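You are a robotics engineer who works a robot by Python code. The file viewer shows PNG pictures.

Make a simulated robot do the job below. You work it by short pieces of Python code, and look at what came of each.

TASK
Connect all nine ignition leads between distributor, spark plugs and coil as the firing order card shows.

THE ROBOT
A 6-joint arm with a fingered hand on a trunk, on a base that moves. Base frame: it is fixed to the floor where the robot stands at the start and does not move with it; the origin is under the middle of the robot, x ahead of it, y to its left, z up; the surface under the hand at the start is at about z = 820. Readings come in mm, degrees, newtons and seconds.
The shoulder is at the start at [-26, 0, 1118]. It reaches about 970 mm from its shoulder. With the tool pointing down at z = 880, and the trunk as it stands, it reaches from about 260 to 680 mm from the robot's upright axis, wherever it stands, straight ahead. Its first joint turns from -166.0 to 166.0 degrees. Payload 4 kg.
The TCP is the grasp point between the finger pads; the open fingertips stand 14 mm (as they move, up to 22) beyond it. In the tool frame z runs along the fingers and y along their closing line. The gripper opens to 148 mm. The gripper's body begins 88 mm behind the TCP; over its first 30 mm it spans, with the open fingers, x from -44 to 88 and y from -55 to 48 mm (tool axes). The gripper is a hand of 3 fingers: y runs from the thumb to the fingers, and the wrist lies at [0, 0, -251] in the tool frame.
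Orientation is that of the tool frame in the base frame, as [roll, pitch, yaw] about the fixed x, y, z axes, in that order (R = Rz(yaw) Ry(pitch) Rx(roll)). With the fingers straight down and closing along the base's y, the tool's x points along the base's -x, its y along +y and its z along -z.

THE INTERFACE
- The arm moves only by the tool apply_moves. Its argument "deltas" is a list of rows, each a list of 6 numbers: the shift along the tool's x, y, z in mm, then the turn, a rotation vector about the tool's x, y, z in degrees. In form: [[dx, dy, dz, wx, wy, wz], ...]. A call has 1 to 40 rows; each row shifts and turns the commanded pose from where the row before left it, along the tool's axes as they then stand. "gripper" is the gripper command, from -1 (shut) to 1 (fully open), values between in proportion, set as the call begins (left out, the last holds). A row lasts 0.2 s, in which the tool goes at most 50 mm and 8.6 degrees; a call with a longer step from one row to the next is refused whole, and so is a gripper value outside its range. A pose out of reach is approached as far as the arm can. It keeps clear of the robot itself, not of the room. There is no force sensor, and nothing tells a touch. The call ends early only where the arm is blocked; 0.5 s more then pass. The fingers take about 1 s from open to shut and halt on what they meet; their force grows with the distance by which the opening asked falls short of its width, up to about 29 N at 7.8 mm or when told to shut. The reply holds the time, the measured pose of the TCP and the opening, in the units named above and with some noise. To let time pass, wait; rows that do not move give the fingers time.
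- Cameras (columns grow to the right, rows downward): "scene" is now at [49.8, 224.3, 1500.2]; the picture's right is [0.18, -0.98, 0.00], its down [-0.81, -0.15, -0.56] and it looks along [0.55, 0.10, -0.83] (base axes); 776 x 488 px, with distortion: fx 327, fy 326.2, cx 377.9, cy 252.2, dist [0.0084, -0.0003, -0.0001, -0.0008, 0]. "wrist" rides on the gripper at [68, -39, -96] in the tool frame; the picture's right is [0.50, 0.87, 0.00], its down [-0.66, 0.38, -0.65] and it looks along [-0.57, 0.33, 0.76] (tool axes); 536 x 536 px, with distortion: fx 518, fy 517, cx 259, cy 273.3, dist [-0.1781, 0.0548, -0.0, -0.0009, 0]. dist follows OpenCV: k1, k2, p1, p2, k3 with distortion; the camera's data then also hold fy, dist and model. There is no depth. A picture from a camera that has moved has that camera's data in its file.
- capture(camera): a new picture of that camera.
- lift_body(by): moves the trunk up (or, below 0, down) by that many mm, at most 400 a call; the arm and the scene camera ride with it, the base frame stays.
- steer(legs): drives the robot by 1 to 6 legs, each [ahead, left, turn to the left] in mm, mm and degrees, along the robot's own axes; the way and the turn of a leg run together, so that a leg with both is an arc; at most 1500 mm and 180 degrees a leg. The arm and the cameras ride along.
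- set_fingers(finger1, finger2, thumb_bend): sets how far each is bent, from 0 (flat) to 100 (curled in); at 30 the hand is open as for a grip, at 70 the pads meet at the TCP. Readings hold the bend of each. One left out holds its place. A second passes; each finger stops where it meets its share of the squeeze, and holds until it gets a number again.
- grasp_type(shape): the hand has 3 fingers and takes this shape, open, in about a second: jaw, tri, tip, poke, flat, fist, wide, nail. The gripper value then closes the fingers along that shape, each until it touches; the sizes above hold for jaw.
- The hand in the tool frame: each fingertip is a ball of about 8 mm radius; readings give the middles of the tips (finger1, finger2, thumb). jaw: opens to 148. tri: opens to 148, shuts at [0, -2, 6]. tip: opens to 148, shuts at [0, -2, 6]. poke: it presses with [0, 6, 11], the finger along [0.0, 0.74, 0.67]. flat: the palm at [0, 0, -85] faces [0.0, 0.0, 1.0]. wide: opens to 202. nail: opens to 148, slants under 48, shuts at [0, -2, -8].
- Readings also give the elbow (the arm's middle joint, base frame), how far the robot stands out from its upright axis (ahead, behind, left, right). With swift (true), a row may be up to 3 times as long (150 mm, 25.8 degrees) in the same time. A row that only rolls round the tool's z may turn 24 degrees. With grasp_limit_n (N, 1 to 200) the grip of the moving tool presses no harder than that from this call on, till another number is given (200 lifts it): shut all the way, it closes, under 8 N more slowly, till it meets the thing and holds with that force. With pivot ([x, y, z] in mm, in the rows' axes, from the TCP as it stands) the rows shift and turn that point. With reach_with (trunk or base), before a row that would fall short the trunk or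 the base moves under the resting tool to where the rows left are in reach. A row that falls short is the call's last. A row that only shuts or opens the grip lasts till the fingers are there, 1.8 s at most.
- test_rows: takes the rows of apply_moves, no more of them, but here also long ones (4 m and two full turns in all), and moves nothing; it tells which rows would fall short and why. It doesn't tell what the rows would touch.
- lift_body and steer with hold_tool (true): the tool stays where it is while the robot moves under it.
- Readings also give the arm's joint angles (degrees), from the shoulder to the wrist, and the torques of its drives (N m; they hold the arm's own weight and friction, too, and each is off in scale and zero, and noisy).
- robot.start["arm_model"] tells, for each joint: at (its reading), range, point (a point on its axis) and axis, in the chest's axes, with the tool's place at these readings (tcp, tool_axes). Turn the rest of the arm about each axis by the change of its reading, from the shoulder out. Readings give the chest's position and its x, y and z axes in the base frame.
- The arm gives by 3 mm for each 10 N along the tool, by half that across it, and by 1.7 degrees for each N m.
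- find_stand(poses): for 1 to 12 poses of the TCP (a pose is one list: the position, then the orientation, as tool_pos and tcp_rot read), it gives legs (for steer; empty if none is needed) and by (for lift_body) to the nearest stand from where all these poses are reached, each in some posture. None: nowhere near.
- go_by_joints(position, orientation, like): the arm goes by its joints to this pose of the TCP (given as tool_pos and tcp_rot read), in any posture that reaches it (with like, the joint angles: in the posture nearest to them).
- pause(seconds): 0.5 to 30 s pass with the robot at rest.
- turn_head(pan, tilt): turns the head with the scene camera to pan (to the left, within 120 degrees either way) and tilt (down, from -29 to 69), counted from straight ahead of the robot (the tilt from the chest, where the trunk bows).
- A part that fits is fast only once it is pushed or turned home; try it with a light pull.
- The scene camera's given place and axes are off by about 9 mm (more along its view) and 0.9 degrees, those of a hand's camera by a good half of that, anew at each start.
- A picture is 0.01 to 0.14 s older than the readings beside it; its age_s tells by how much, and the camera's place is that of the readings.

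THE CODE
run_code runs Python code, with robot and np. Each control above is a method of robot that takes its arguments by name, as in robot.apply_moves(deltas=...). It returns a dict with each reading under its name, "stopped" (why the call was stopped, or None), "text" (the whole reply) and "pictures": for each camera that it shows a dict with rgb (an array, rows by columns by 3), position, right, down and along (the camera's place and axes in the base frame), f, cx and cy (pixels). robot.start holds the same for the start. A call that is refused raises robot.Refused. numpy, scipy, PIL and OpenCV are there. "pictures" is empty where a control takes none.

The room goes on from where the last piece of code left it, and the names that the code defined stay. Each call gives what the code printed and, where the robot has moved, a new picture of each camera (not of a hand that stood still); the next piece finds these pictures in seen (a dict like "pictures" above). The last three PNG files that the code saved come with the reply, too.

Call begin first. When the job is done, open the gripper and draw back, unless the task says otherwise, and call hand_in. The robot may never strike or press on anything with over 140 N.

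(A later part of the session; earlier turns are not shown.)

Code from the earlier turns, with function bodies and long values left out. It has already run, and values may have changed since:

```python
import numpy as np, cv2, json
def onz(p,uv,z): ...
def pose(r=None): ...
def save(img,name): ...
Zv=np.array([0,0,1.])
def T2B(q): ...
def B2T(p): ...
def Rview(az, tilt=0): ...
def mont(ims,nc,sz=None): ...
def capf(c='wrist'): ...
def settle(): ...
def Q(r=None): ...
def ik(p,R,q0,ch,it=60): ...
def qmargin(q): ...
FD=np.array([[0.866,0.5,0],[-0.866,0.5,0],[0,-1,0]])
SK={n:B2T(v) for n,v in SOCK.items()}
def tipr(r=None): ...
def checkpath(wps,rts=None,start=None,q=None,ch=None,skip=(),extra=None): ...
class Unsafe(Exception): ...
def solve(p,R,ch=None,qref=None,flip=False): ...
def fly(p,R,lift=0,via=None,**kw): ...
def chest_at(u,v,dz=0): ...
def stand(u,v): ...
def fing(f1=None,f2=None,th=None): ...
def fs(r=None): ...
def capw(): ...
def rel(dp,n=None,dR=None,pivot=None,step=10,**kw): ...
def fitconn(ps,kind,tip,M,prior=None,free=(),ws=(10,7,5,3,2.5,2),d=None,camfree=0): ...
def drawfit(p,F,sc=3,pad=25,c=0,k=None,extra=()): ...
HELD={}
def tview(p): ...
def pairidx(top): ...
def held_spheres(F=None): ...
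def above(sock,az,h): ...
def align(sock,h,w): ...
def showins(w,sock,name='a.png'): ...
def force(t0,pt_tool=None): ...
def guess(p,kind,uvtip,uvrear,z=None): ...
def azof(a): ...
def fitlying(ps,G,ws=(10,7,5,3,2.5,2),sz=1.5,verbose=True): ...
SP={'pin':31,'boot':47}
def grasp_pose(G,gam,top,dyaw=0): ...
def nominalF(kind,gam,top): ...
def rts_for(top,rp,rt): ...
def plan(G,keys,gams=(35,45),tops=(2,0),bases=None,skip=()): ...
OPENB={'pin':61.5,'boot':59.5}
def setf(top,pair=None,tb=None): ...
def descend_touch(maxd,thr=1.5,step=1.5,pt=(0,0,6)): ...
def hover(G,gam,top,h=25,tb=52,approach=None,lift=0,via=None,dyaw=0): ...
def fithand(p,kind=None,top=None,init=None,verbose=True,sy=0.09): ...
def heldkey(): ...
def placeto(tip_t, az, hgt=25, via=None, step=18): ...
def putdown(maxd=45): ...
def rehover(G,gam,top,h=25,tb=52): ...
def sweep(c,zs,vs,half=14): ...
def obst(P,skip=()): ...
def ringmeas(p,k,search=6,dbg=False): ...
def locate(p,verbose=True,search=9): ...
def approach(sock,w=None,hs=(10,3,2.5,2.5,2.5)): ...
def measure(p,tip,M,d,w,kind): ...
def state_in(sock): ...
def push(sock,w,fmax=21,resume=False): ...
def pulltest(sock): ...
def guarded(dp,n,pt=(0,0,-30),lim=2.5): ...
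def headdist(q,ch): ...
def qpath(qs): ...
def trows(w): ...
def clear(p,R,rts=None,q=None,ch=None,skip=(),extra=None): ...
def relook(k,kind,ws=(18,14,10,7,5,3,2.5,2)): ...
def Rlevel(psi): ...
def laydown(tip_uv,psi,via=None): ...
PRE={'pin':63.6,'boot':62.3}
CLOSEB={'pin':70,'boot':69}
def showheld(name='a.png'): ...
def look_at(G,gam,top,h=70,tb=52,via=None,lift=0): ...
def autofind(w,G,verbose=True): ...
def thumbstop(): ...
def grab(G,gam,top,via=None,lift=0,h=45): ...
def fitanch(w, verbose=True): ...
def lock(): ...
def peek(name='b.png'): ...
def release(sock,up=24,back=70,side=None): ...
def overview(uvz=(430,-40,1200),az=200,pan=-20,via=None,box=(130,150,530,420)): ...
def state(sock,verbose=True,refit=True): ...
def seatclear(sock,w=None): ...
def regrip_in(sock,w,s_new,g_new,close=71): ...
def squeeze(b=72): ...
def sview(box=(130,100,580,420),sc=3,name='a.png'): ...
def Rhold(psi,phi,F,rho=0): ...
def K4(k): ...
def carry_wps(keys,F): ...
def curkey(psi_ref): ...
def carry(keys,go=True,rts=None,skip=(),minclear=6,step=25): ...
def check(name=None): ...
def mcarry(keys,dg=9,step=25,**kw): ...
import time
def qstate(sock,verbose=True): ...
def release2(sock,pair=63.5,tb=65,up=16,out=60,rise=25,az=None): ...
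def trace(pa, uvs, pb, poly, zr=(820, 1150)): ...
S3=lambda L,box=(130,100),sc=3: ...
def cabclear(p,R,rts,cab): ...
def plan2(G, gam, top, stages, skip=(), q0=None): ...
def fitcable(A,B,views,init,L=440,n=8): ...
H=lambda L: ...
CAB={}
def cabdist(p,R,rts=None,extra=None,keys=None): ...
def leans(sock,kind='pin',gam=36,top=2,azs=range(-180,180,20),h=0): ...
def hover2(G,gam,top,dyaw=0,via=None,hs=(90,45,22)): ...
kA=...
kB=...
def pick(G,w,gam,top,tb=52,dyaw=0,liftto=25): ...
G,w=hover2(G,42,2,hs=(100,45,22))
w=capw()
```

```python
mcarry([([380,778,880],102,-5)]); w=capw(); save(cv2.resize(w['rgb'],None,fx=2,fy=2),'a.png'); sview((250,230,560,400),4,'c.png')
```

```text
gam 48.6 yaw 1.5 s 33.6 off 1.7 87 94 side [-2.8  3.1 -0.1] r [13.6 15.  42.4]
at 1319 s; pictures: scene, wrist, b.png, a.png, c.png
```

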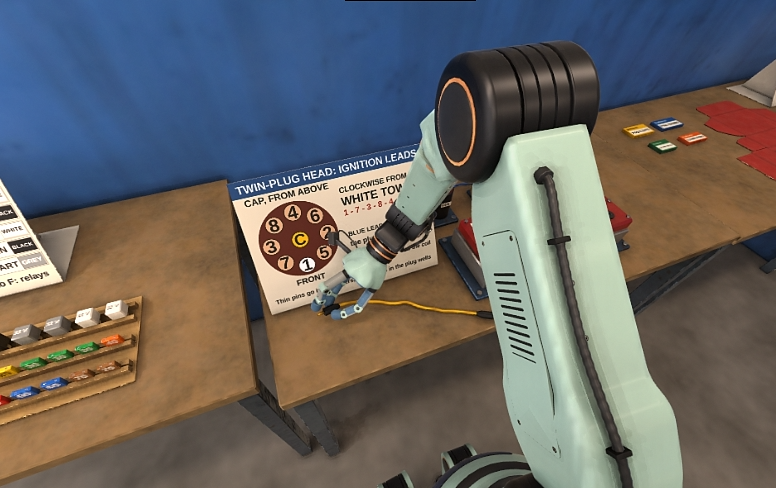

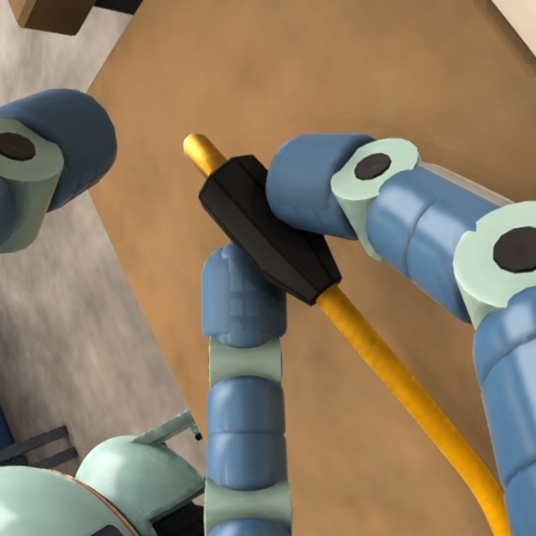

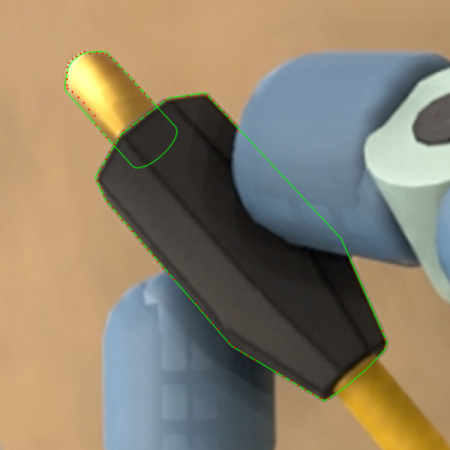

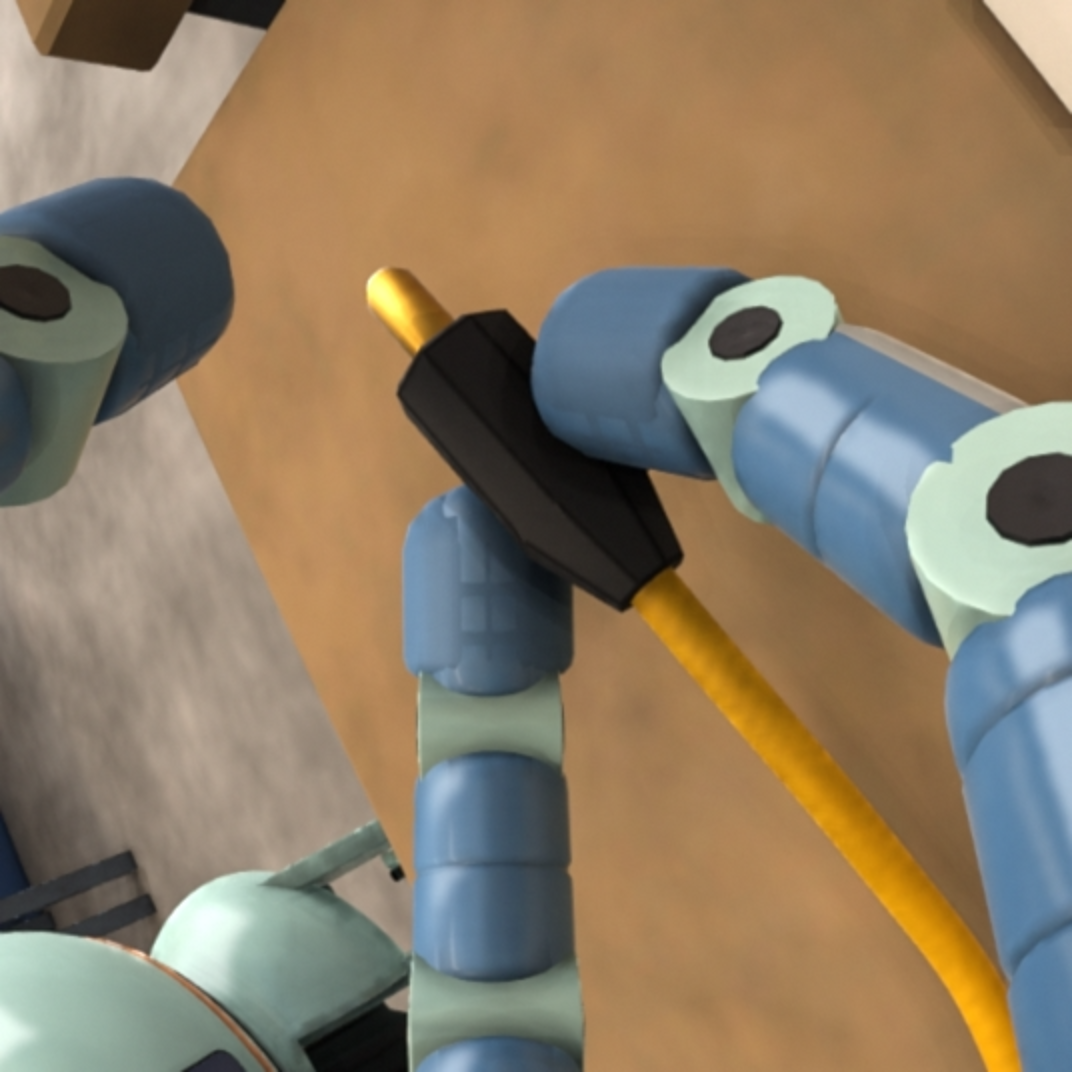

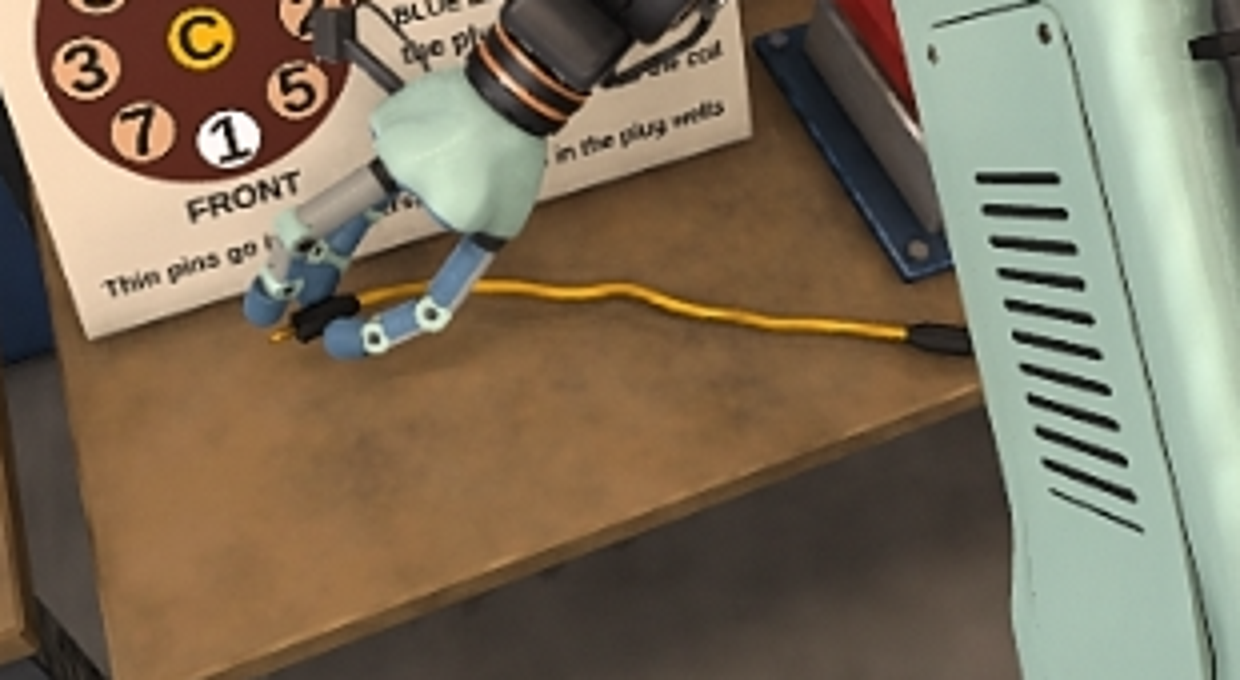

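```python
mcarry([([350,815,860],80,0)],dg=20); k=heldkey(); putdown(); HELD.pop('F'); rel(Zv*130+T2B([0,-60,0]),step=25)
fly(T2B([300,470,1080]),Rview(180,15)); setf(2,45,45); settle(); w=capw(); s_=sview((250,230,560,400),4,'c.png'); save(cv2.resize(w['rgb'],None,fx=2,fy=2),'a.png')
```

```text
gam 49.7 yaw 0.5 s 33.3 off 1.8 92 93 side [-3.5  3.1 -0.1] r [12.9 15.  42.4]
put down 9.0 [-0.02 -0.25  2.1 ]
at 1341 s; pictures: scene, wrist, b.png, c.png, a.png
```

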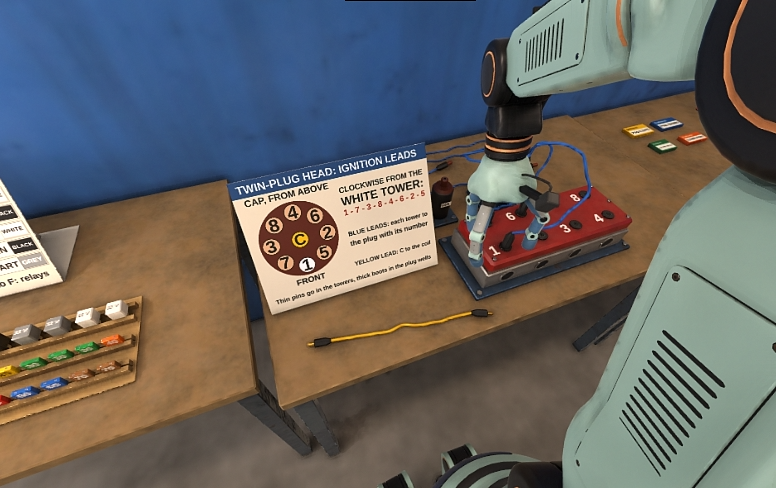

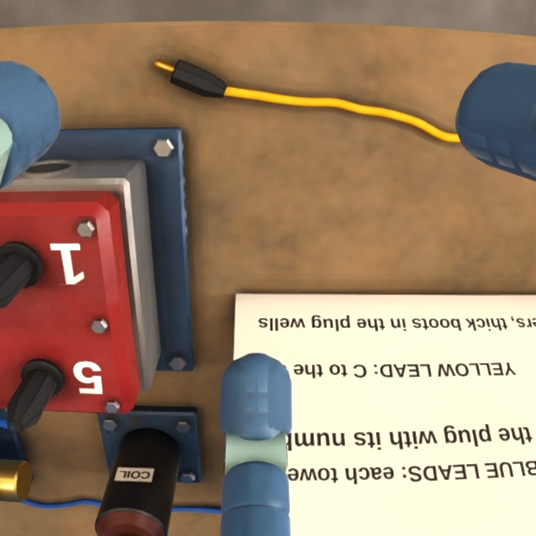

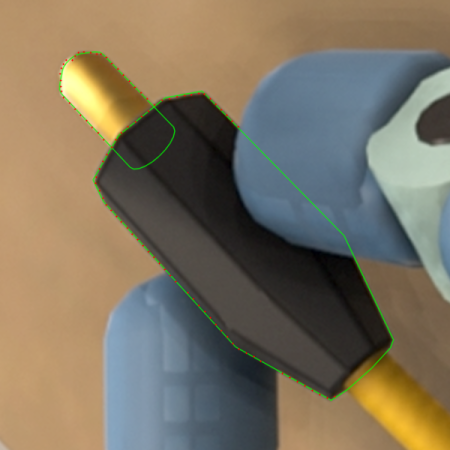

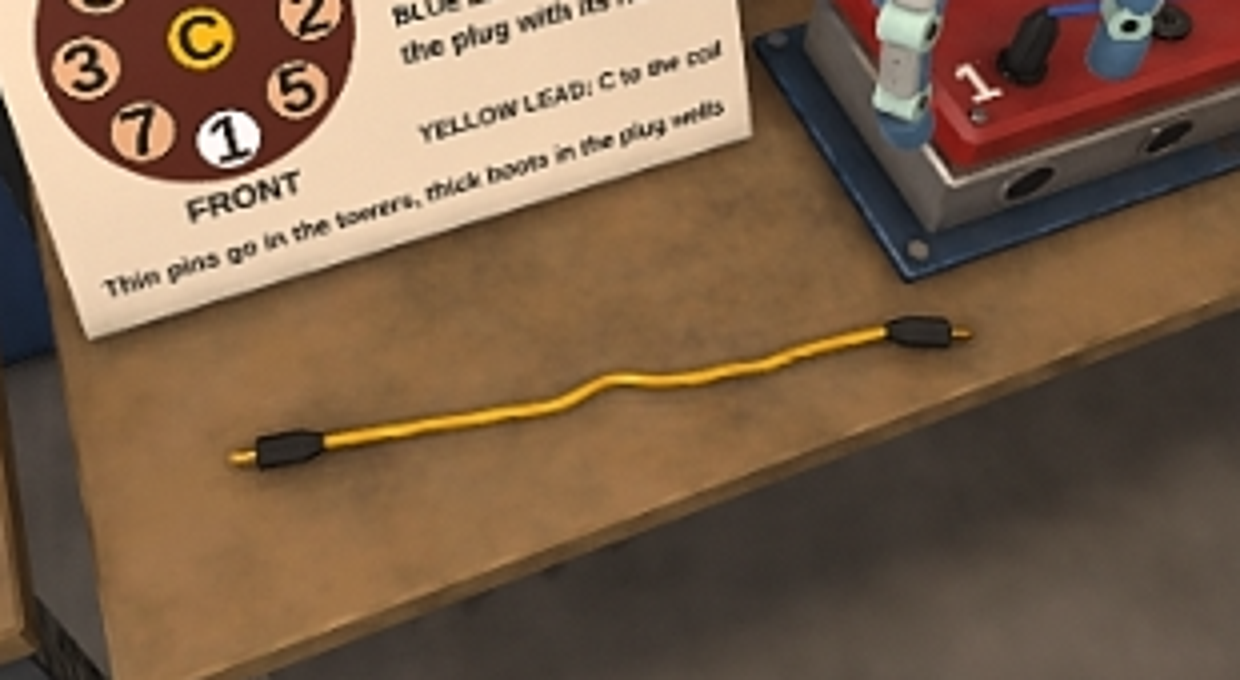

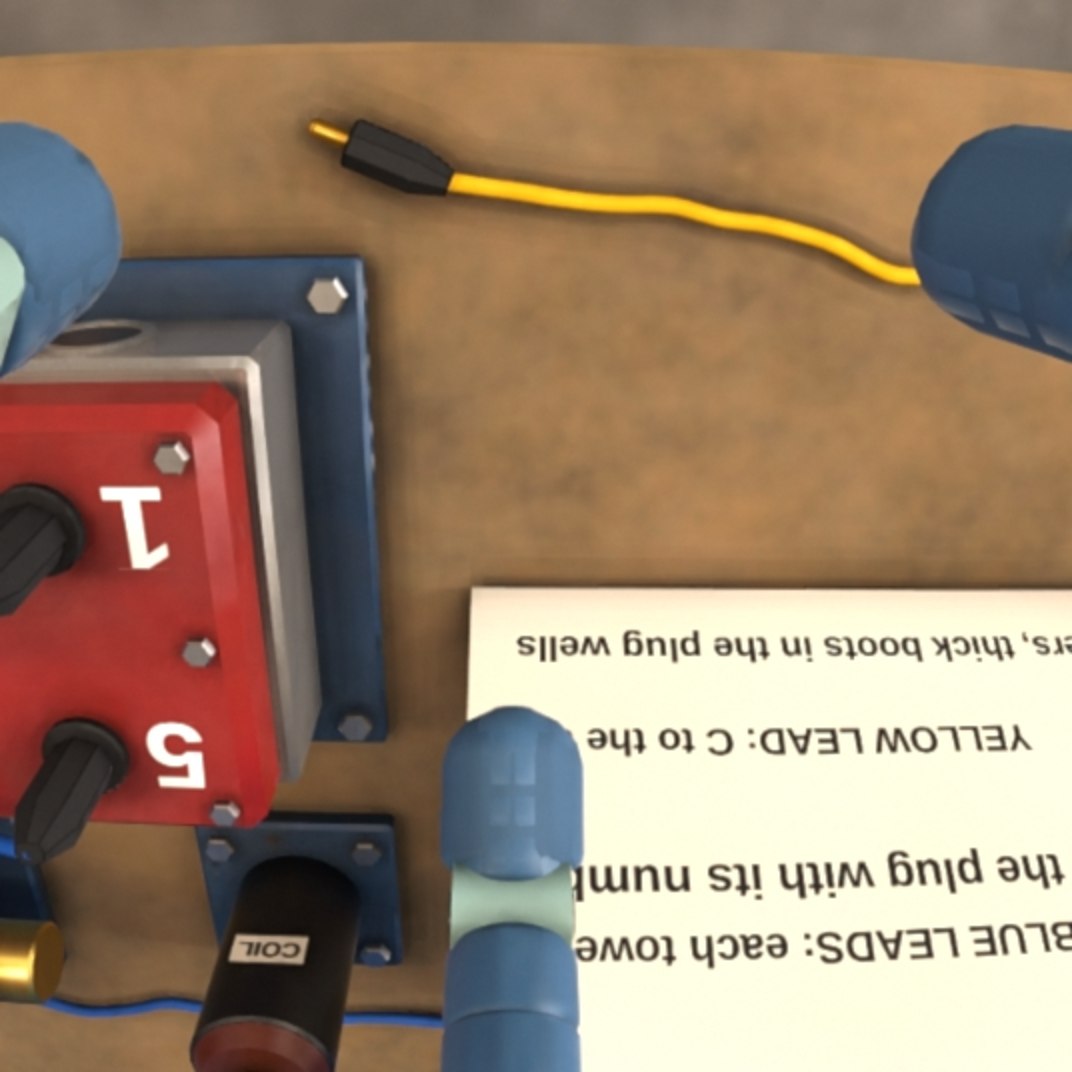

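```python
G=guess(w,'pin',(155,63),(226,92)); G=fitlying([w],G,ws=(5,3,2,2))
def scan(G,gam,top,keys,bases,skip=(),show=8):
    F=nominalF(G['kind'],gam,top); p,R=grasp_pose(G,gam,top); psi=azof(G['a']); psi+=360*round((keys[0][1]-psi)/360); t0=B2T(p+R@F['tip'])
    W=carry_wps([(t0,psi,0),(t0+[0,0,30],psi,0)]+keys,F); out=[]; rts=rts_for(top,15,17)
    cl=min(clear(a,b,rts,skip=('table',)+tuple(skip)) for a,b in W); cd={k:min(cabdist(a,b,rts)[k] for a,b in W) for k in CAB}; print('hand clear',cl,cd)
    for b in bases:
        ch=chest_at(*b); so=solve(p,R,ch)
        if not so: continue
        q=so[0]; qm=qmargin(q); j5=abs(q[4]); hd=headdist(q,ch)-150; dq=0; ok=True
        for a,r in W:
            q2,o=ik(a,r,q,ch); dq=max(dq,np.abs(q2-q).max()); q=q2; ok&=o; qm=min(qm,qmargin(q)); j5=min(j5,abs(q[4])); hd=min(hd,headdist(q,ch)-150)
            if not ok: break
        if ok: out.append((min(qm,j5,hd/1.5),b,round(qm),round(j5),round(hd),round(dq),so[0].round(0),q.round(0)))
    out.sort(key=lambda x:-x[0])
    for o in out[:show]: print(o[1:])
    return out
kY=[([330,430,900],-85,-8,0),([410,440,985],-58,-8,-20),([490,420,1035],-35,18,-55),([565,390,1050],-24,55,-80),([604,372,1020],-20,85,-85),(SK['coil']+[0,0,15],-20,90,-85)]
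t=time.time(); o=scan(G,36,2,kY,[(u,v,dz) for u in (-60,20,100) for v in (200,350,500,650,800) for dz in (0,-120)],skip=('coil',)); print(time.time()-t)
```

```text
pin tip [272.84 400.25 825.89] az -113.0 pitch -1.7 roll -1 n 46 37 rms 0.82
hand clear (10.9, 'plate', 9) {6: (-7, 18), 5: (103, 41), 1: (88, 41)}
((-60, 350, -120), 20, 5, 13, 51, array([-31.,  37.,  99., -31.,  87., -18.]), array([ 12.,  44.,  44.,  38.,  84., -90.]))
((-60, 200, 0), 15, 1, 24, 33, array([-42.,  62.,  71., -23.,  93., -12.]), array([  -2.,   45.,   61., -140.,  -61.,   88.]))
((-60, 200, -120), 7, 16, -2, 16, array([-43.,  49.,  76., -23., 102., -15.]), array([ -2.,  40.,  50.,  36.,  74., -81.]))
((20, 350, -120), 8, 5, -5, 51, array([-36.,  31., 114., -28.,  81., -11.]), array([  14.,   27.,   73.,   40.,   75., -100.]))
((100, 500, -120), -11, 2, 16, 42, array([-22.,  19., 141., -41.,  65.,  -7.]), array([  32.,   25.,   79., -141.,  -83.,   64.]))
((100, 350, -120), -1, 9, -22, 38, array([-43.,  27., 126., -23.,  76.,  -4.]), array([  16.,   15.,   93.,   41.,   70., -107.]))
((20, 200, -120), 10, 15, -23, 16, array([-49.,  42.,  91., -19.,  95.,  -8.]), array([ -2.,  25.,  77.,  38.,  64., -89.]))
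((100, 200, -120), 12, 17, -42, 16, array([-55.,  38., 103., -13.,  89.,  -1.]), array([ -2.,  13.,  97.,  41.,  58., -94.]))
3.061014175415039
at 1341 s; pictures: none, as the robot has not moved
```

```python
kY=[([330,430,900],-85,-5,0),([410,440,975],-60,12,-10),([490,420,1020],-40,38,-42),([565,390,1040],-26,62,-72),([604,372,1015],-20,85,-85),(SK['coil']+[0,0,15],-20,90,-85)]
o=scan(G,36,2,kY,[(u,v,dz) for u in (-80,-40,0,40) for v in (280,360,440,520) for dz in (0,-100)],skip=('coil',),show=10)
```

```text
hand clear (10.9, 'plate', 9) {6: (-6, 18), 5: (102, 16), 1: (90, 33)}
((-40, 440, -100), 25, 28, 34, 10, array([-23.,  33., 112., -38.,  77., -17.]), array([ 20.,  45.,  44.,  39.,  87., -99.]))
((-80, 360, -100), 26, 31, 31, 8, array([-29.,  40.,  96., -33.,  86., -19.]), array([ 12.,  51.,  33.,  38.,  87., -89.]))
((-80, 280, 0), 26, 18, 45, 11, array([-35.,  57.,  82., -29.,  86., -14.]), array([  5.,  49.,  52.,  39.,  69., -94.]))
((0, 440, -100), 19, 27, 26, 10, array([-25.,  31., 119., -37.,  74., -13.]), array([  22.,   36.,   61.,   39.,   82., -104.]))
((-80, 280, -100), 18, 33, 24, 7, array([-36.,  46.,  86., -28.,  93., -17.]), array([  5.,  46.,  41.,  37.,  80., -86.]))
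((-80, 360, 0), 30, 16, 52, 15, array([-28.,  53.,  93., -34.,  79., -15.]), array([ 12.,  52.,  46.,  39.,  75., -98.]))
((-40, 280, 0), 28, 16, 29, 13, array([-37.,  54.,  90., -27.,  82., -10.]), array([   6.,   41.,   68.,   41.,   63., -100.]))
((-40, 360, -100), 28, 30, 21, 8, array([-31.,  37., 104., -31.,  83., -15.]), array([ 13.,  39.,  55.,  39.,  79., -96.]))
((-40, 360, 0), 23, 14, 37, 18, array([-30.,  50., 101., -33.,  75., -11.]), array([  13.,   44.,   63.,   41.,   69., -104.]))
((-80, 440, 0), 25, 13, 63, 19, array([-20.,  49., 100., -40.,  72., -15.]), array([ 19.,  59.,  33.,  39.,  85., -99.]))
at 1341 s; pictures: none, as the robot has not moved
```

```python
def qfit(w,ws=(10,6,3,2)):
    F0=HELD['F']; q=tview(w); top=HELD['top']; f=FD[top]/np.linalg.norm(FD[top]); mid=w['tips'][pairidx(top)].mean(0); lat=np.cross([0,0,1],f)
    def prior(t,M):
        v=mid-t; v=v-M[:,2]*(v@M[:,2]); b=np.cross(M[:,2],lat)
        return [v@lat/0.8,(M[:,2]-F0['a'])@lat/0.08,v@b/3.0]
    F=fitconn([q],F0['kind'],F0['tip'],F0['M'],prior=prior,ws=ws); a=F['a']; v=F['tip']-mid
    F['g']=float(np.degrees(np.arctan2(a@f,a[2]))); F['s']=float(v@a); F['q']=q; F['off']=float((v-a*F['s'])@np.cross(a,lat)); F['yaw']=float(np.degrees(np.arcsin(a@lat))); return F
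def check(name=None):
    w=capw(); F=qfit(w)
    if F['inl']<0.72*F['n']: F2=qfit(w,(20,14,9,5,3,2)); F=F2 if F2['inl']/F2['n']>F['inl']/F['n'] else F
    print('  gam %.1f yaw %.1f s %.1f off %.1f'%(F['g'],F['yaw'],F['s'],F['off']),F['inl'],F['n'],'side',np.sum(w['tips']*np.cross([0,0,1],FD),1).round(1),'r',tipr().round(1))
    im=drawfit(F['q'],F,k=0); F['w']=w
    if name: save(im,name)
    return F,im
fly(T2B([380,640,1120]),Rview(180,0),via=[T2B([330,540,1120])]); stand(-70,290)
SP['pin']=31; G,w=hover2(G,35,2,hs=(110,45,22),via=[T2B([290,440,1080])]); w=pick(G,w,35,2); SP['pin']=32.5; i1=showheld(None); lock(); save(mont([i1,showheld(None)],2),'b.png'); print(curkey(-100)); fs()
```

```text
base (array([-64.12, 279.96]), 0.09999999999999964) None
pin tip [272.99 399.02 825.85] az -112.7 pitch -2.9 roll -3 n 39 38 rms 0.35
pin tip [274.84 400.7  825.86] az -111.8 pitch -2.7 roll 2 n 97 93 rms 0.33
pin tip [273.39 399.8  825.19] az -112.3 pitch -1.4 roll 1 n 99 95 rms 0.32
(2.8, 'plate', 8)
pre [21.2  19.97] touch after 7.0 [-0.83  0.44  4.72] [19.74 20.54]
in hand: tip [ -0.08 -11.44  35.82] gam 35.4 yaw 1.5 s 32.2 off [-0.65  2.54] n 87 87 rms 0.24
bend [66.0, 65.0, 52.0] r [15.37 14.28 41.7 ] z [7.6 8.7 5.6] side [-1.37  3.86  0.4 ] gap 34.7
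thumb 69.0
anchored: tip moved [0.11 0.34 0.16] gam 35.1 57 57 rms 0.30
(array([273.34, 393.94, 852.92]), -113.8298785433494, -0.17153062620027668, -2.808245829377256)
bend [65.0, 65.0, 69.0] r [15.37 14.28 11.2 ] z [7.6 8.7 5.7] side [-1.37  3.86  0.5 ] gap 6.8
at 1376 s; pictures: scene, wrist, a.png, b.png
```

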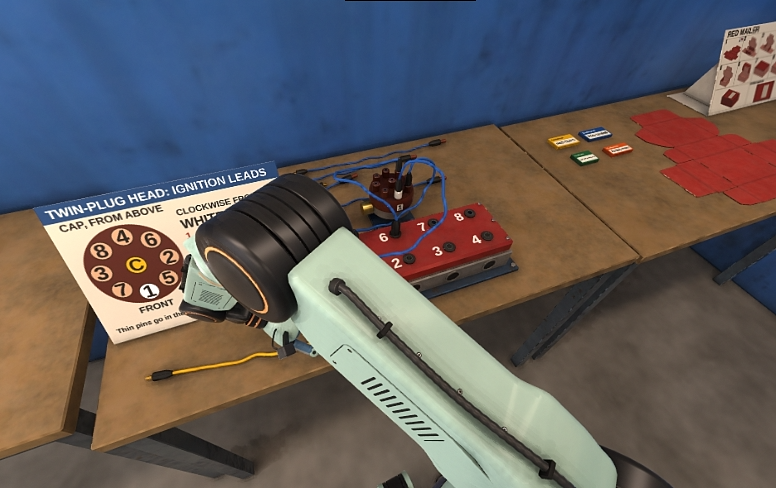

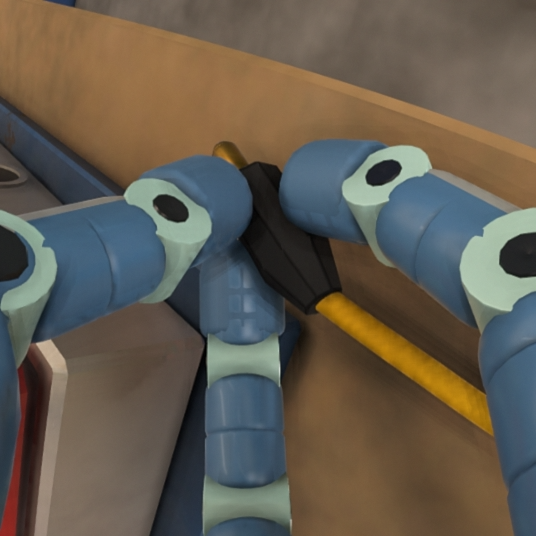

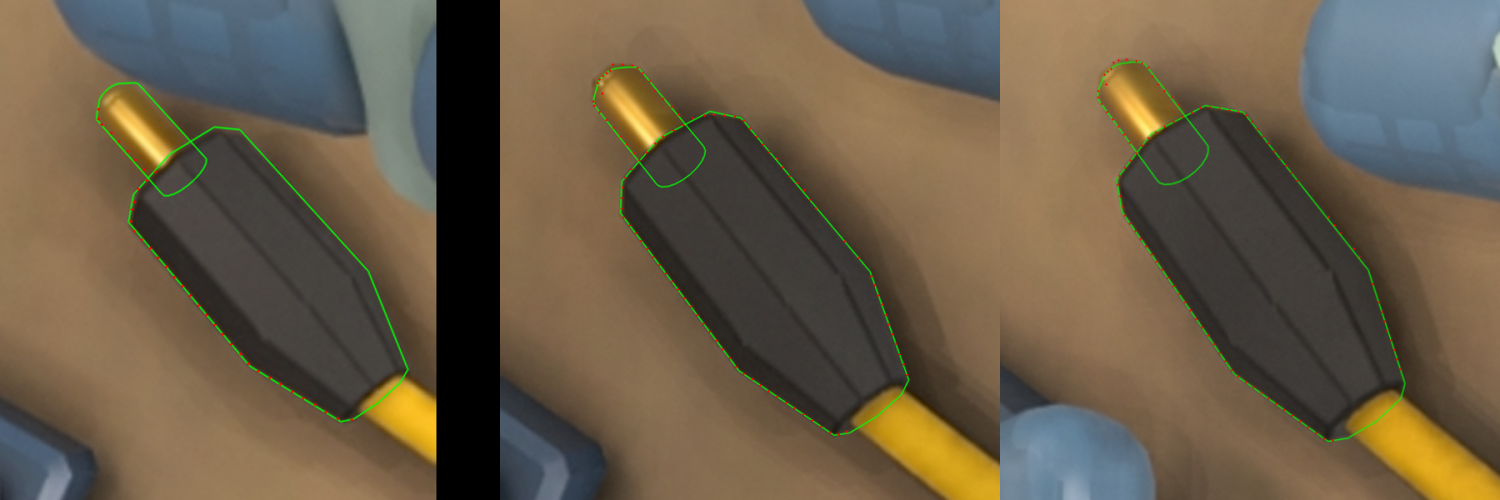

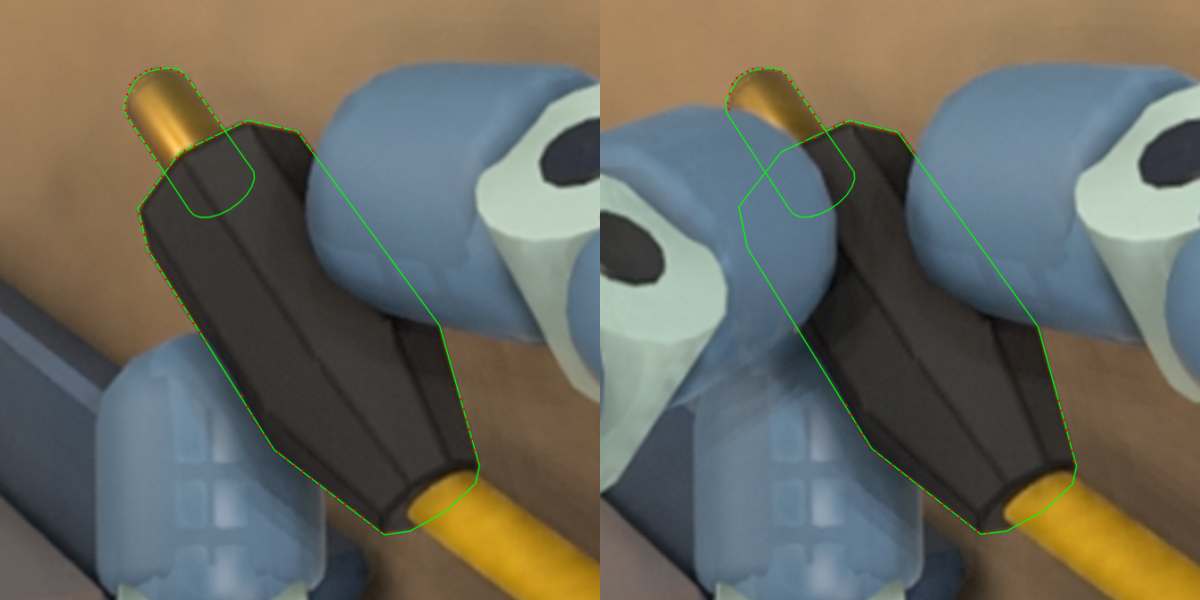

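```python
ims=[]
for k in kY[:2]:
    ok=mcarry([k]); ims.append(HELD['F']['w']['rgb'])
    if not ok: break
save(np.hstack(ims),'a.png'); sview((100,150,500,420),3,'c.png')
```

```text
gam 34.2 yaw 1.5 s 32.1 off 2.4 55 57 side [-1.4  3.9 -0.1] r [15.4 14.3  9.7]
  gam 35.2 yaw 2.1 s 32.2 off 2.8 54 59 side [-1.4  3.9 -0.1] r [15.4 14.3  9.7]
at 1380 s; pictures: scene, wrist, b.png, a.png, c.png
```

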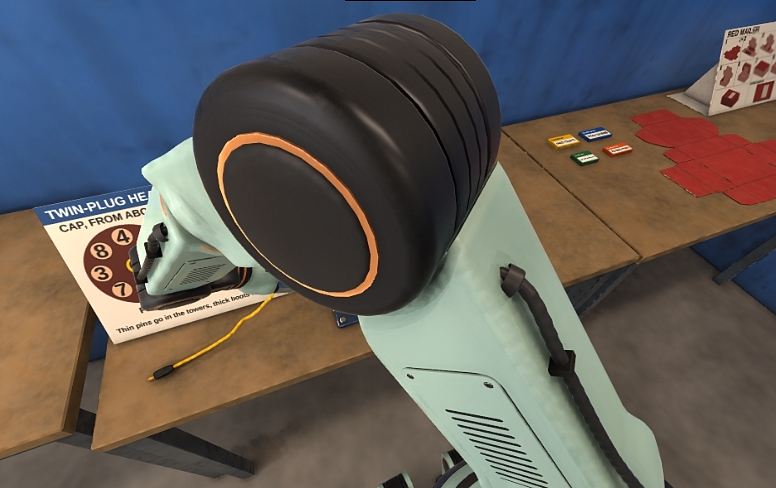

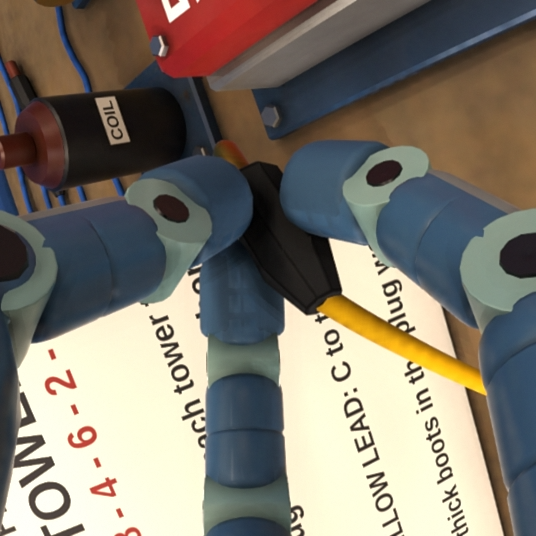

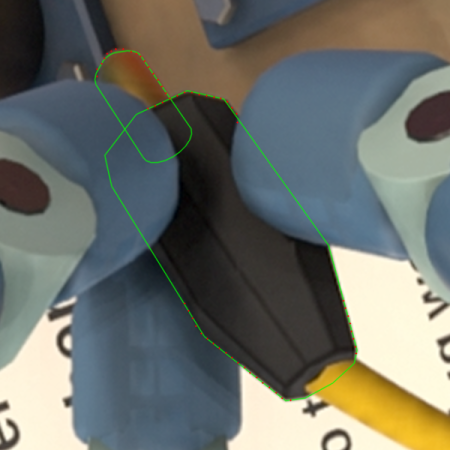

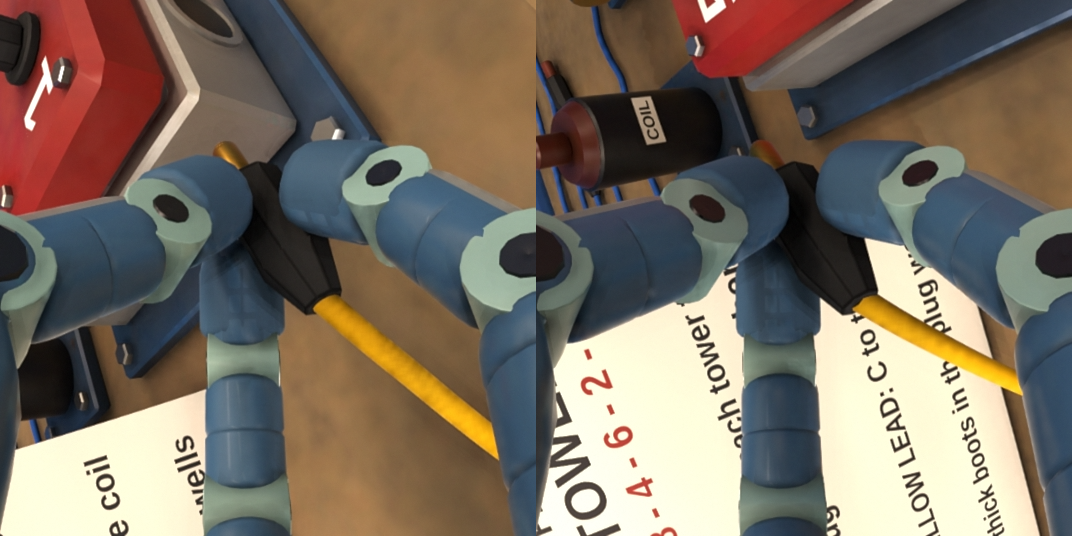

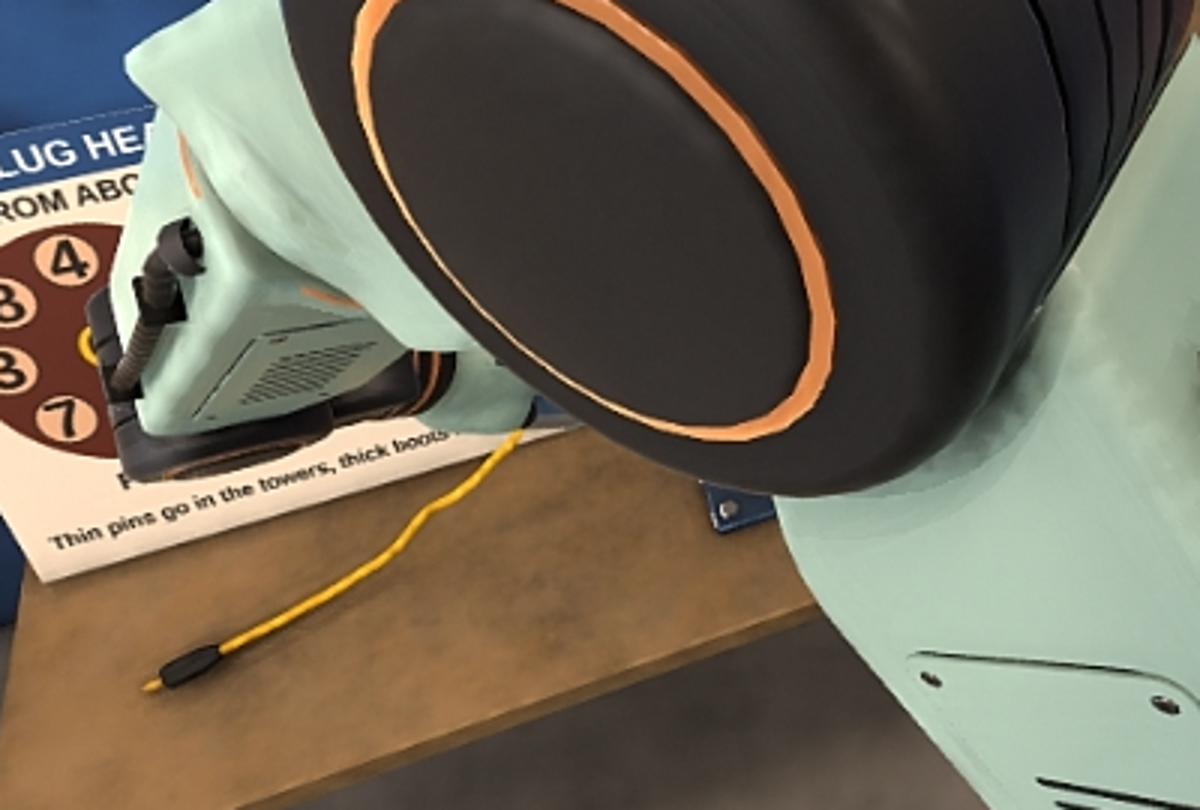

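```python
ok=mcarry([([350,370,1040],-80,25,0),([325,255,1075],-88,35,0)]); sview((100,150,500,420),3,'c.png'); print(Q())
```

```text
gam 35.1 yaw 2.1 s 32.1 off 2.6 58 62 side [-1.4  3.9 -0.1] r [15.4 14.3  9.7]
  gam 34.8 yaw 2.3 s 32.2 off 2.6 49 57 side [-1.4  3.9 -0.1] r [15.4 14.3  9.7]
[-11.4   2.2 109.5 -23.3  65.6 -73.6]
at 1384 s; pictures: scene, wrist, b.png, c.png
```

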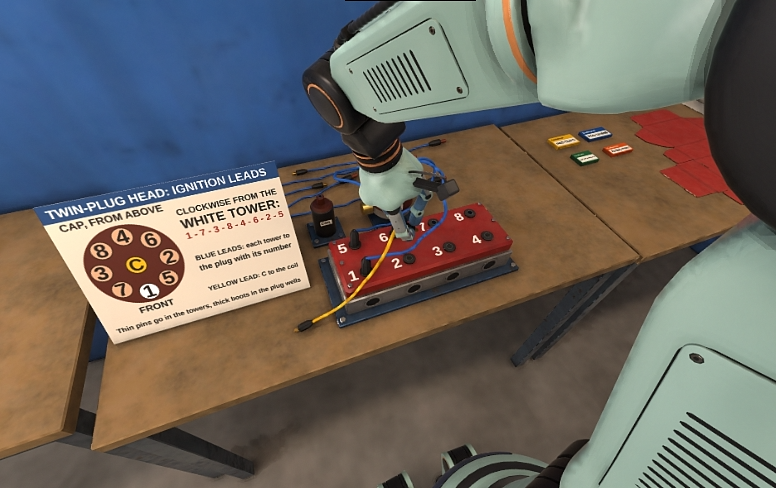

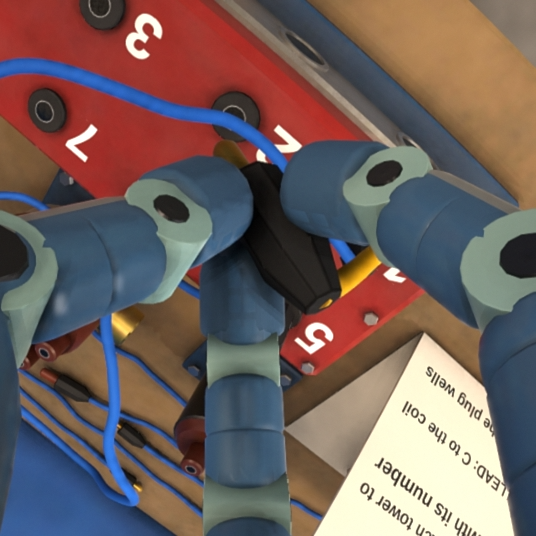

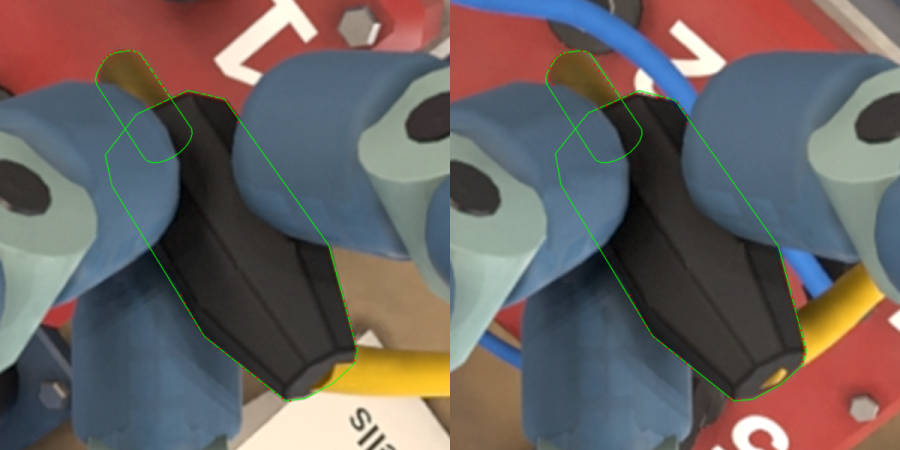

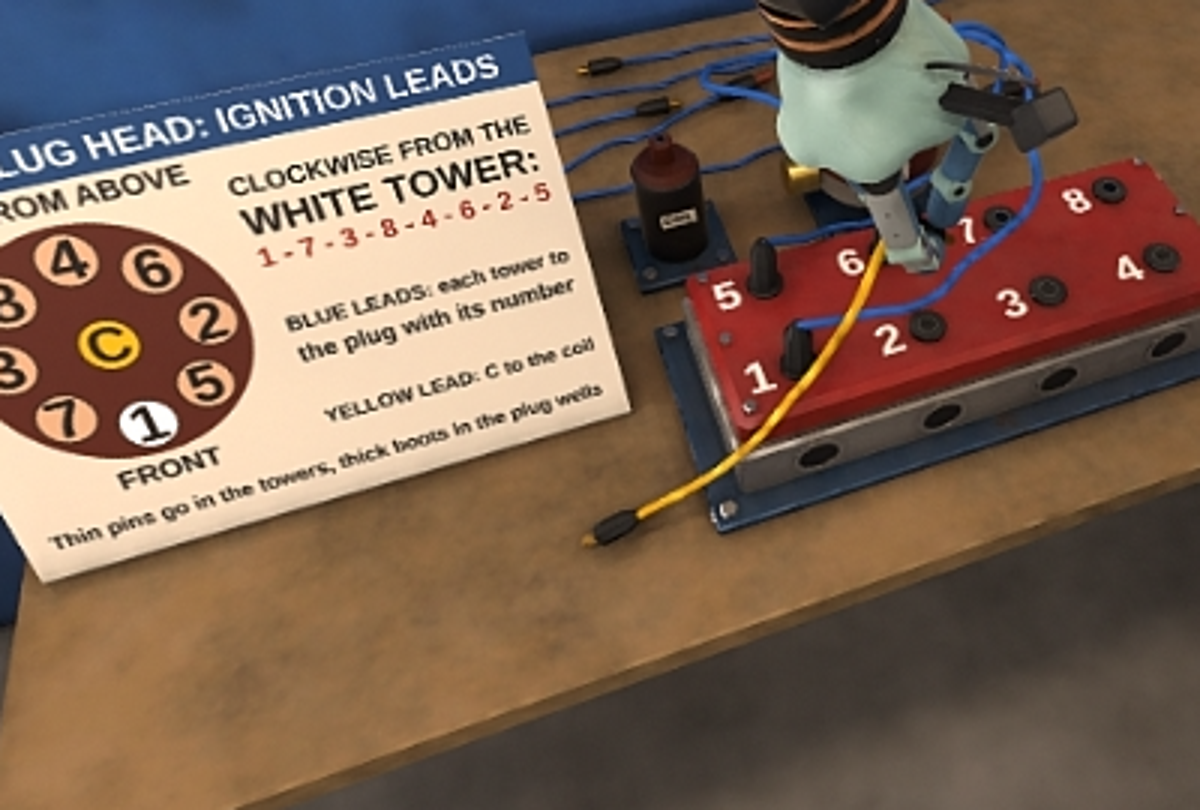

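```python
print(B2T(onz(seen['scene'] if 0 else capf('scene'),(100+585/3,150+543/3),822)))
ok=mcarry([([420,335,1080],-75,40,0),([520,372,1060],-80,58,0),([596,374,1040],-92,82,0),([607,370,1005],-100,90,0)]); sview((100,150,500,420),3,'c.png'); print(Q())
```

```text
[347.21 511.8  822.  ]
  gam 34.3 yaw 2.3 s 32.0 off 2.4 59 63 side [-1.4  3.8 -0.1] r [15.4 14.4  9.7]
  gam 34.0 yaw 2.4 s 31.9 off 2.4 61 63 side [-1.4  3.8 -0.1] r [15.4 14.4  9.7]
  gam 34.7 yaw 2.6 s 31.9 off 2.4 51 54 side [-1.4  3.8 -0.1] r [15.4 14.4  9.7]
  gam 35.1 yaw 2.9 s 32.0 off 2.5 59 61 side [-1.4  3.8 -0.1] r [15.4 14.4  9.7]
[  6.1  48.9  46.7  36.6  76.8 -98.8]
at 1395 s; pictures: scene, wrist, b.png, c.png
```

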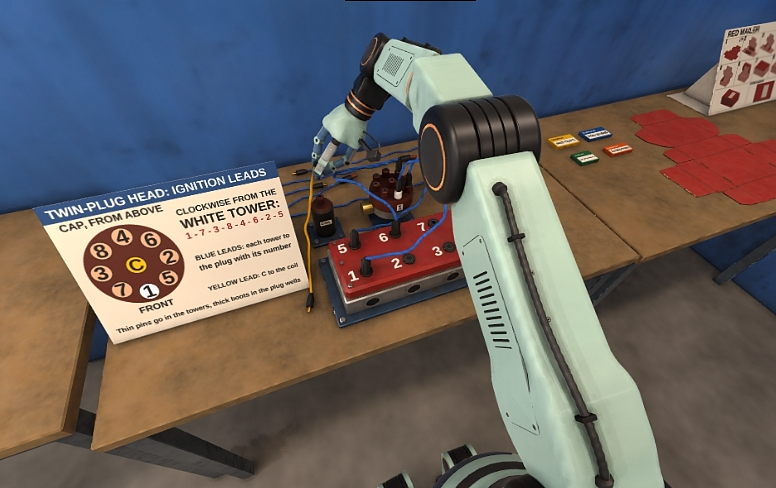

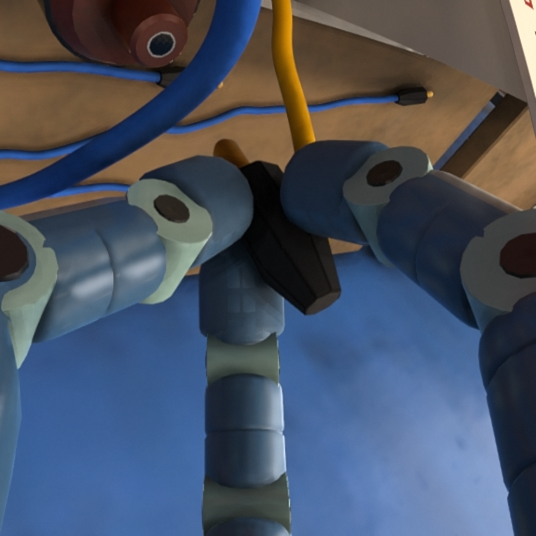

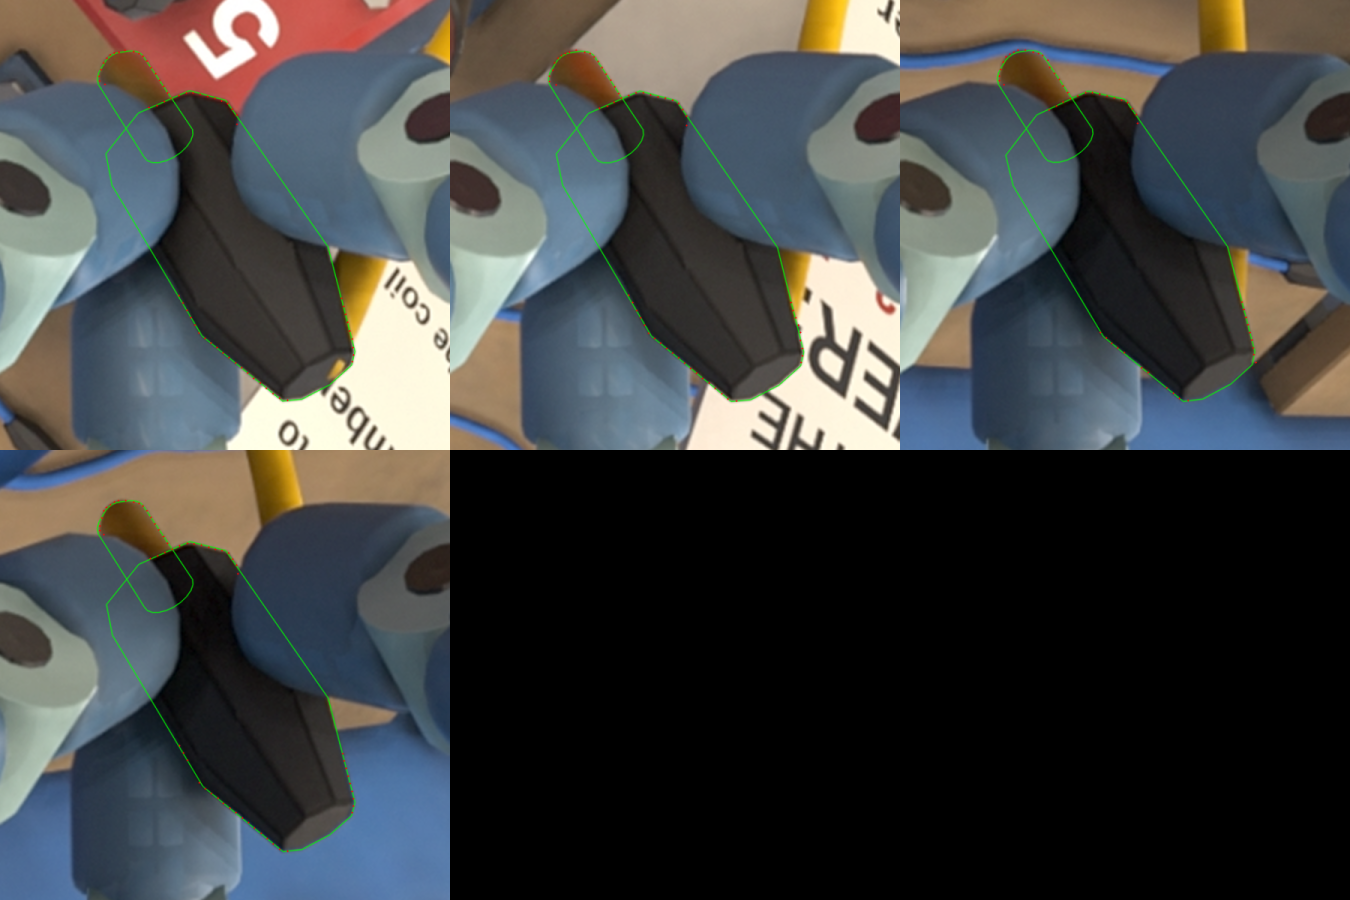

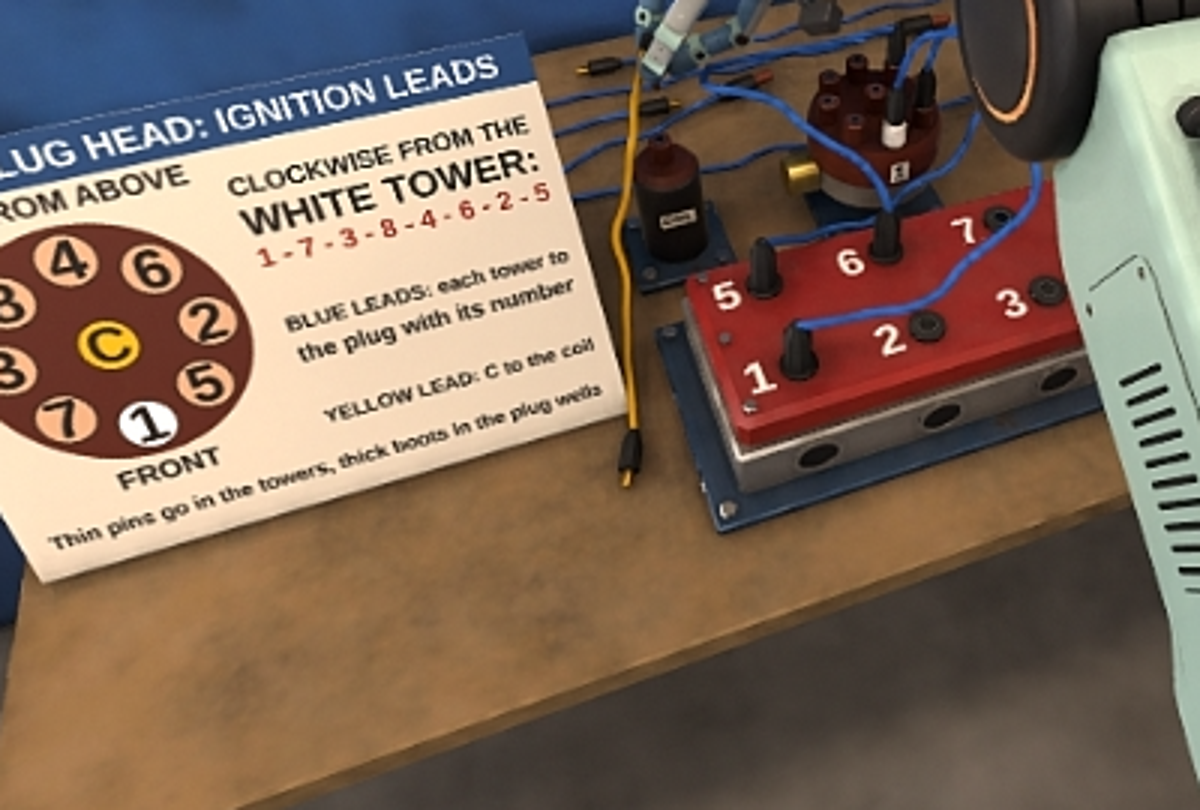

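```python
w=qstate('coil'); align('coil',20,w); w=qstate('coil'); i1=showins(w,'coil',None); align('coil',6,w); w=qstate('coil'); save(mont([i1,showins(w,'coil',None)],2),'a.png'); print(seatclear('coil',w))
```

```text
g 35.2 yaw 3.0 s 32.0 off 2.6 59 62 e [-0.15 -2.75 47.9 ] tilt [-0.7  -0.36] rings 1 cpu 1.0 0.1
g 30.8 yaw -0.4 s 31.3 off 1.1 45 53 e [ 0.67  1.18 21.67] tilt [3.81 3.96] rings 1 cpu 1.1 0.1
g 33.1 yaw 1.7 s 31.8 off 2.0 49 56 e [-0.64  0.27  4.64] tilt [-1.95 -2.3 ] rings 0 cpu 0.9 0.1
(4.2, 'coil', 16)
at 1398 s; pictures: scene, wrist, a.png
```

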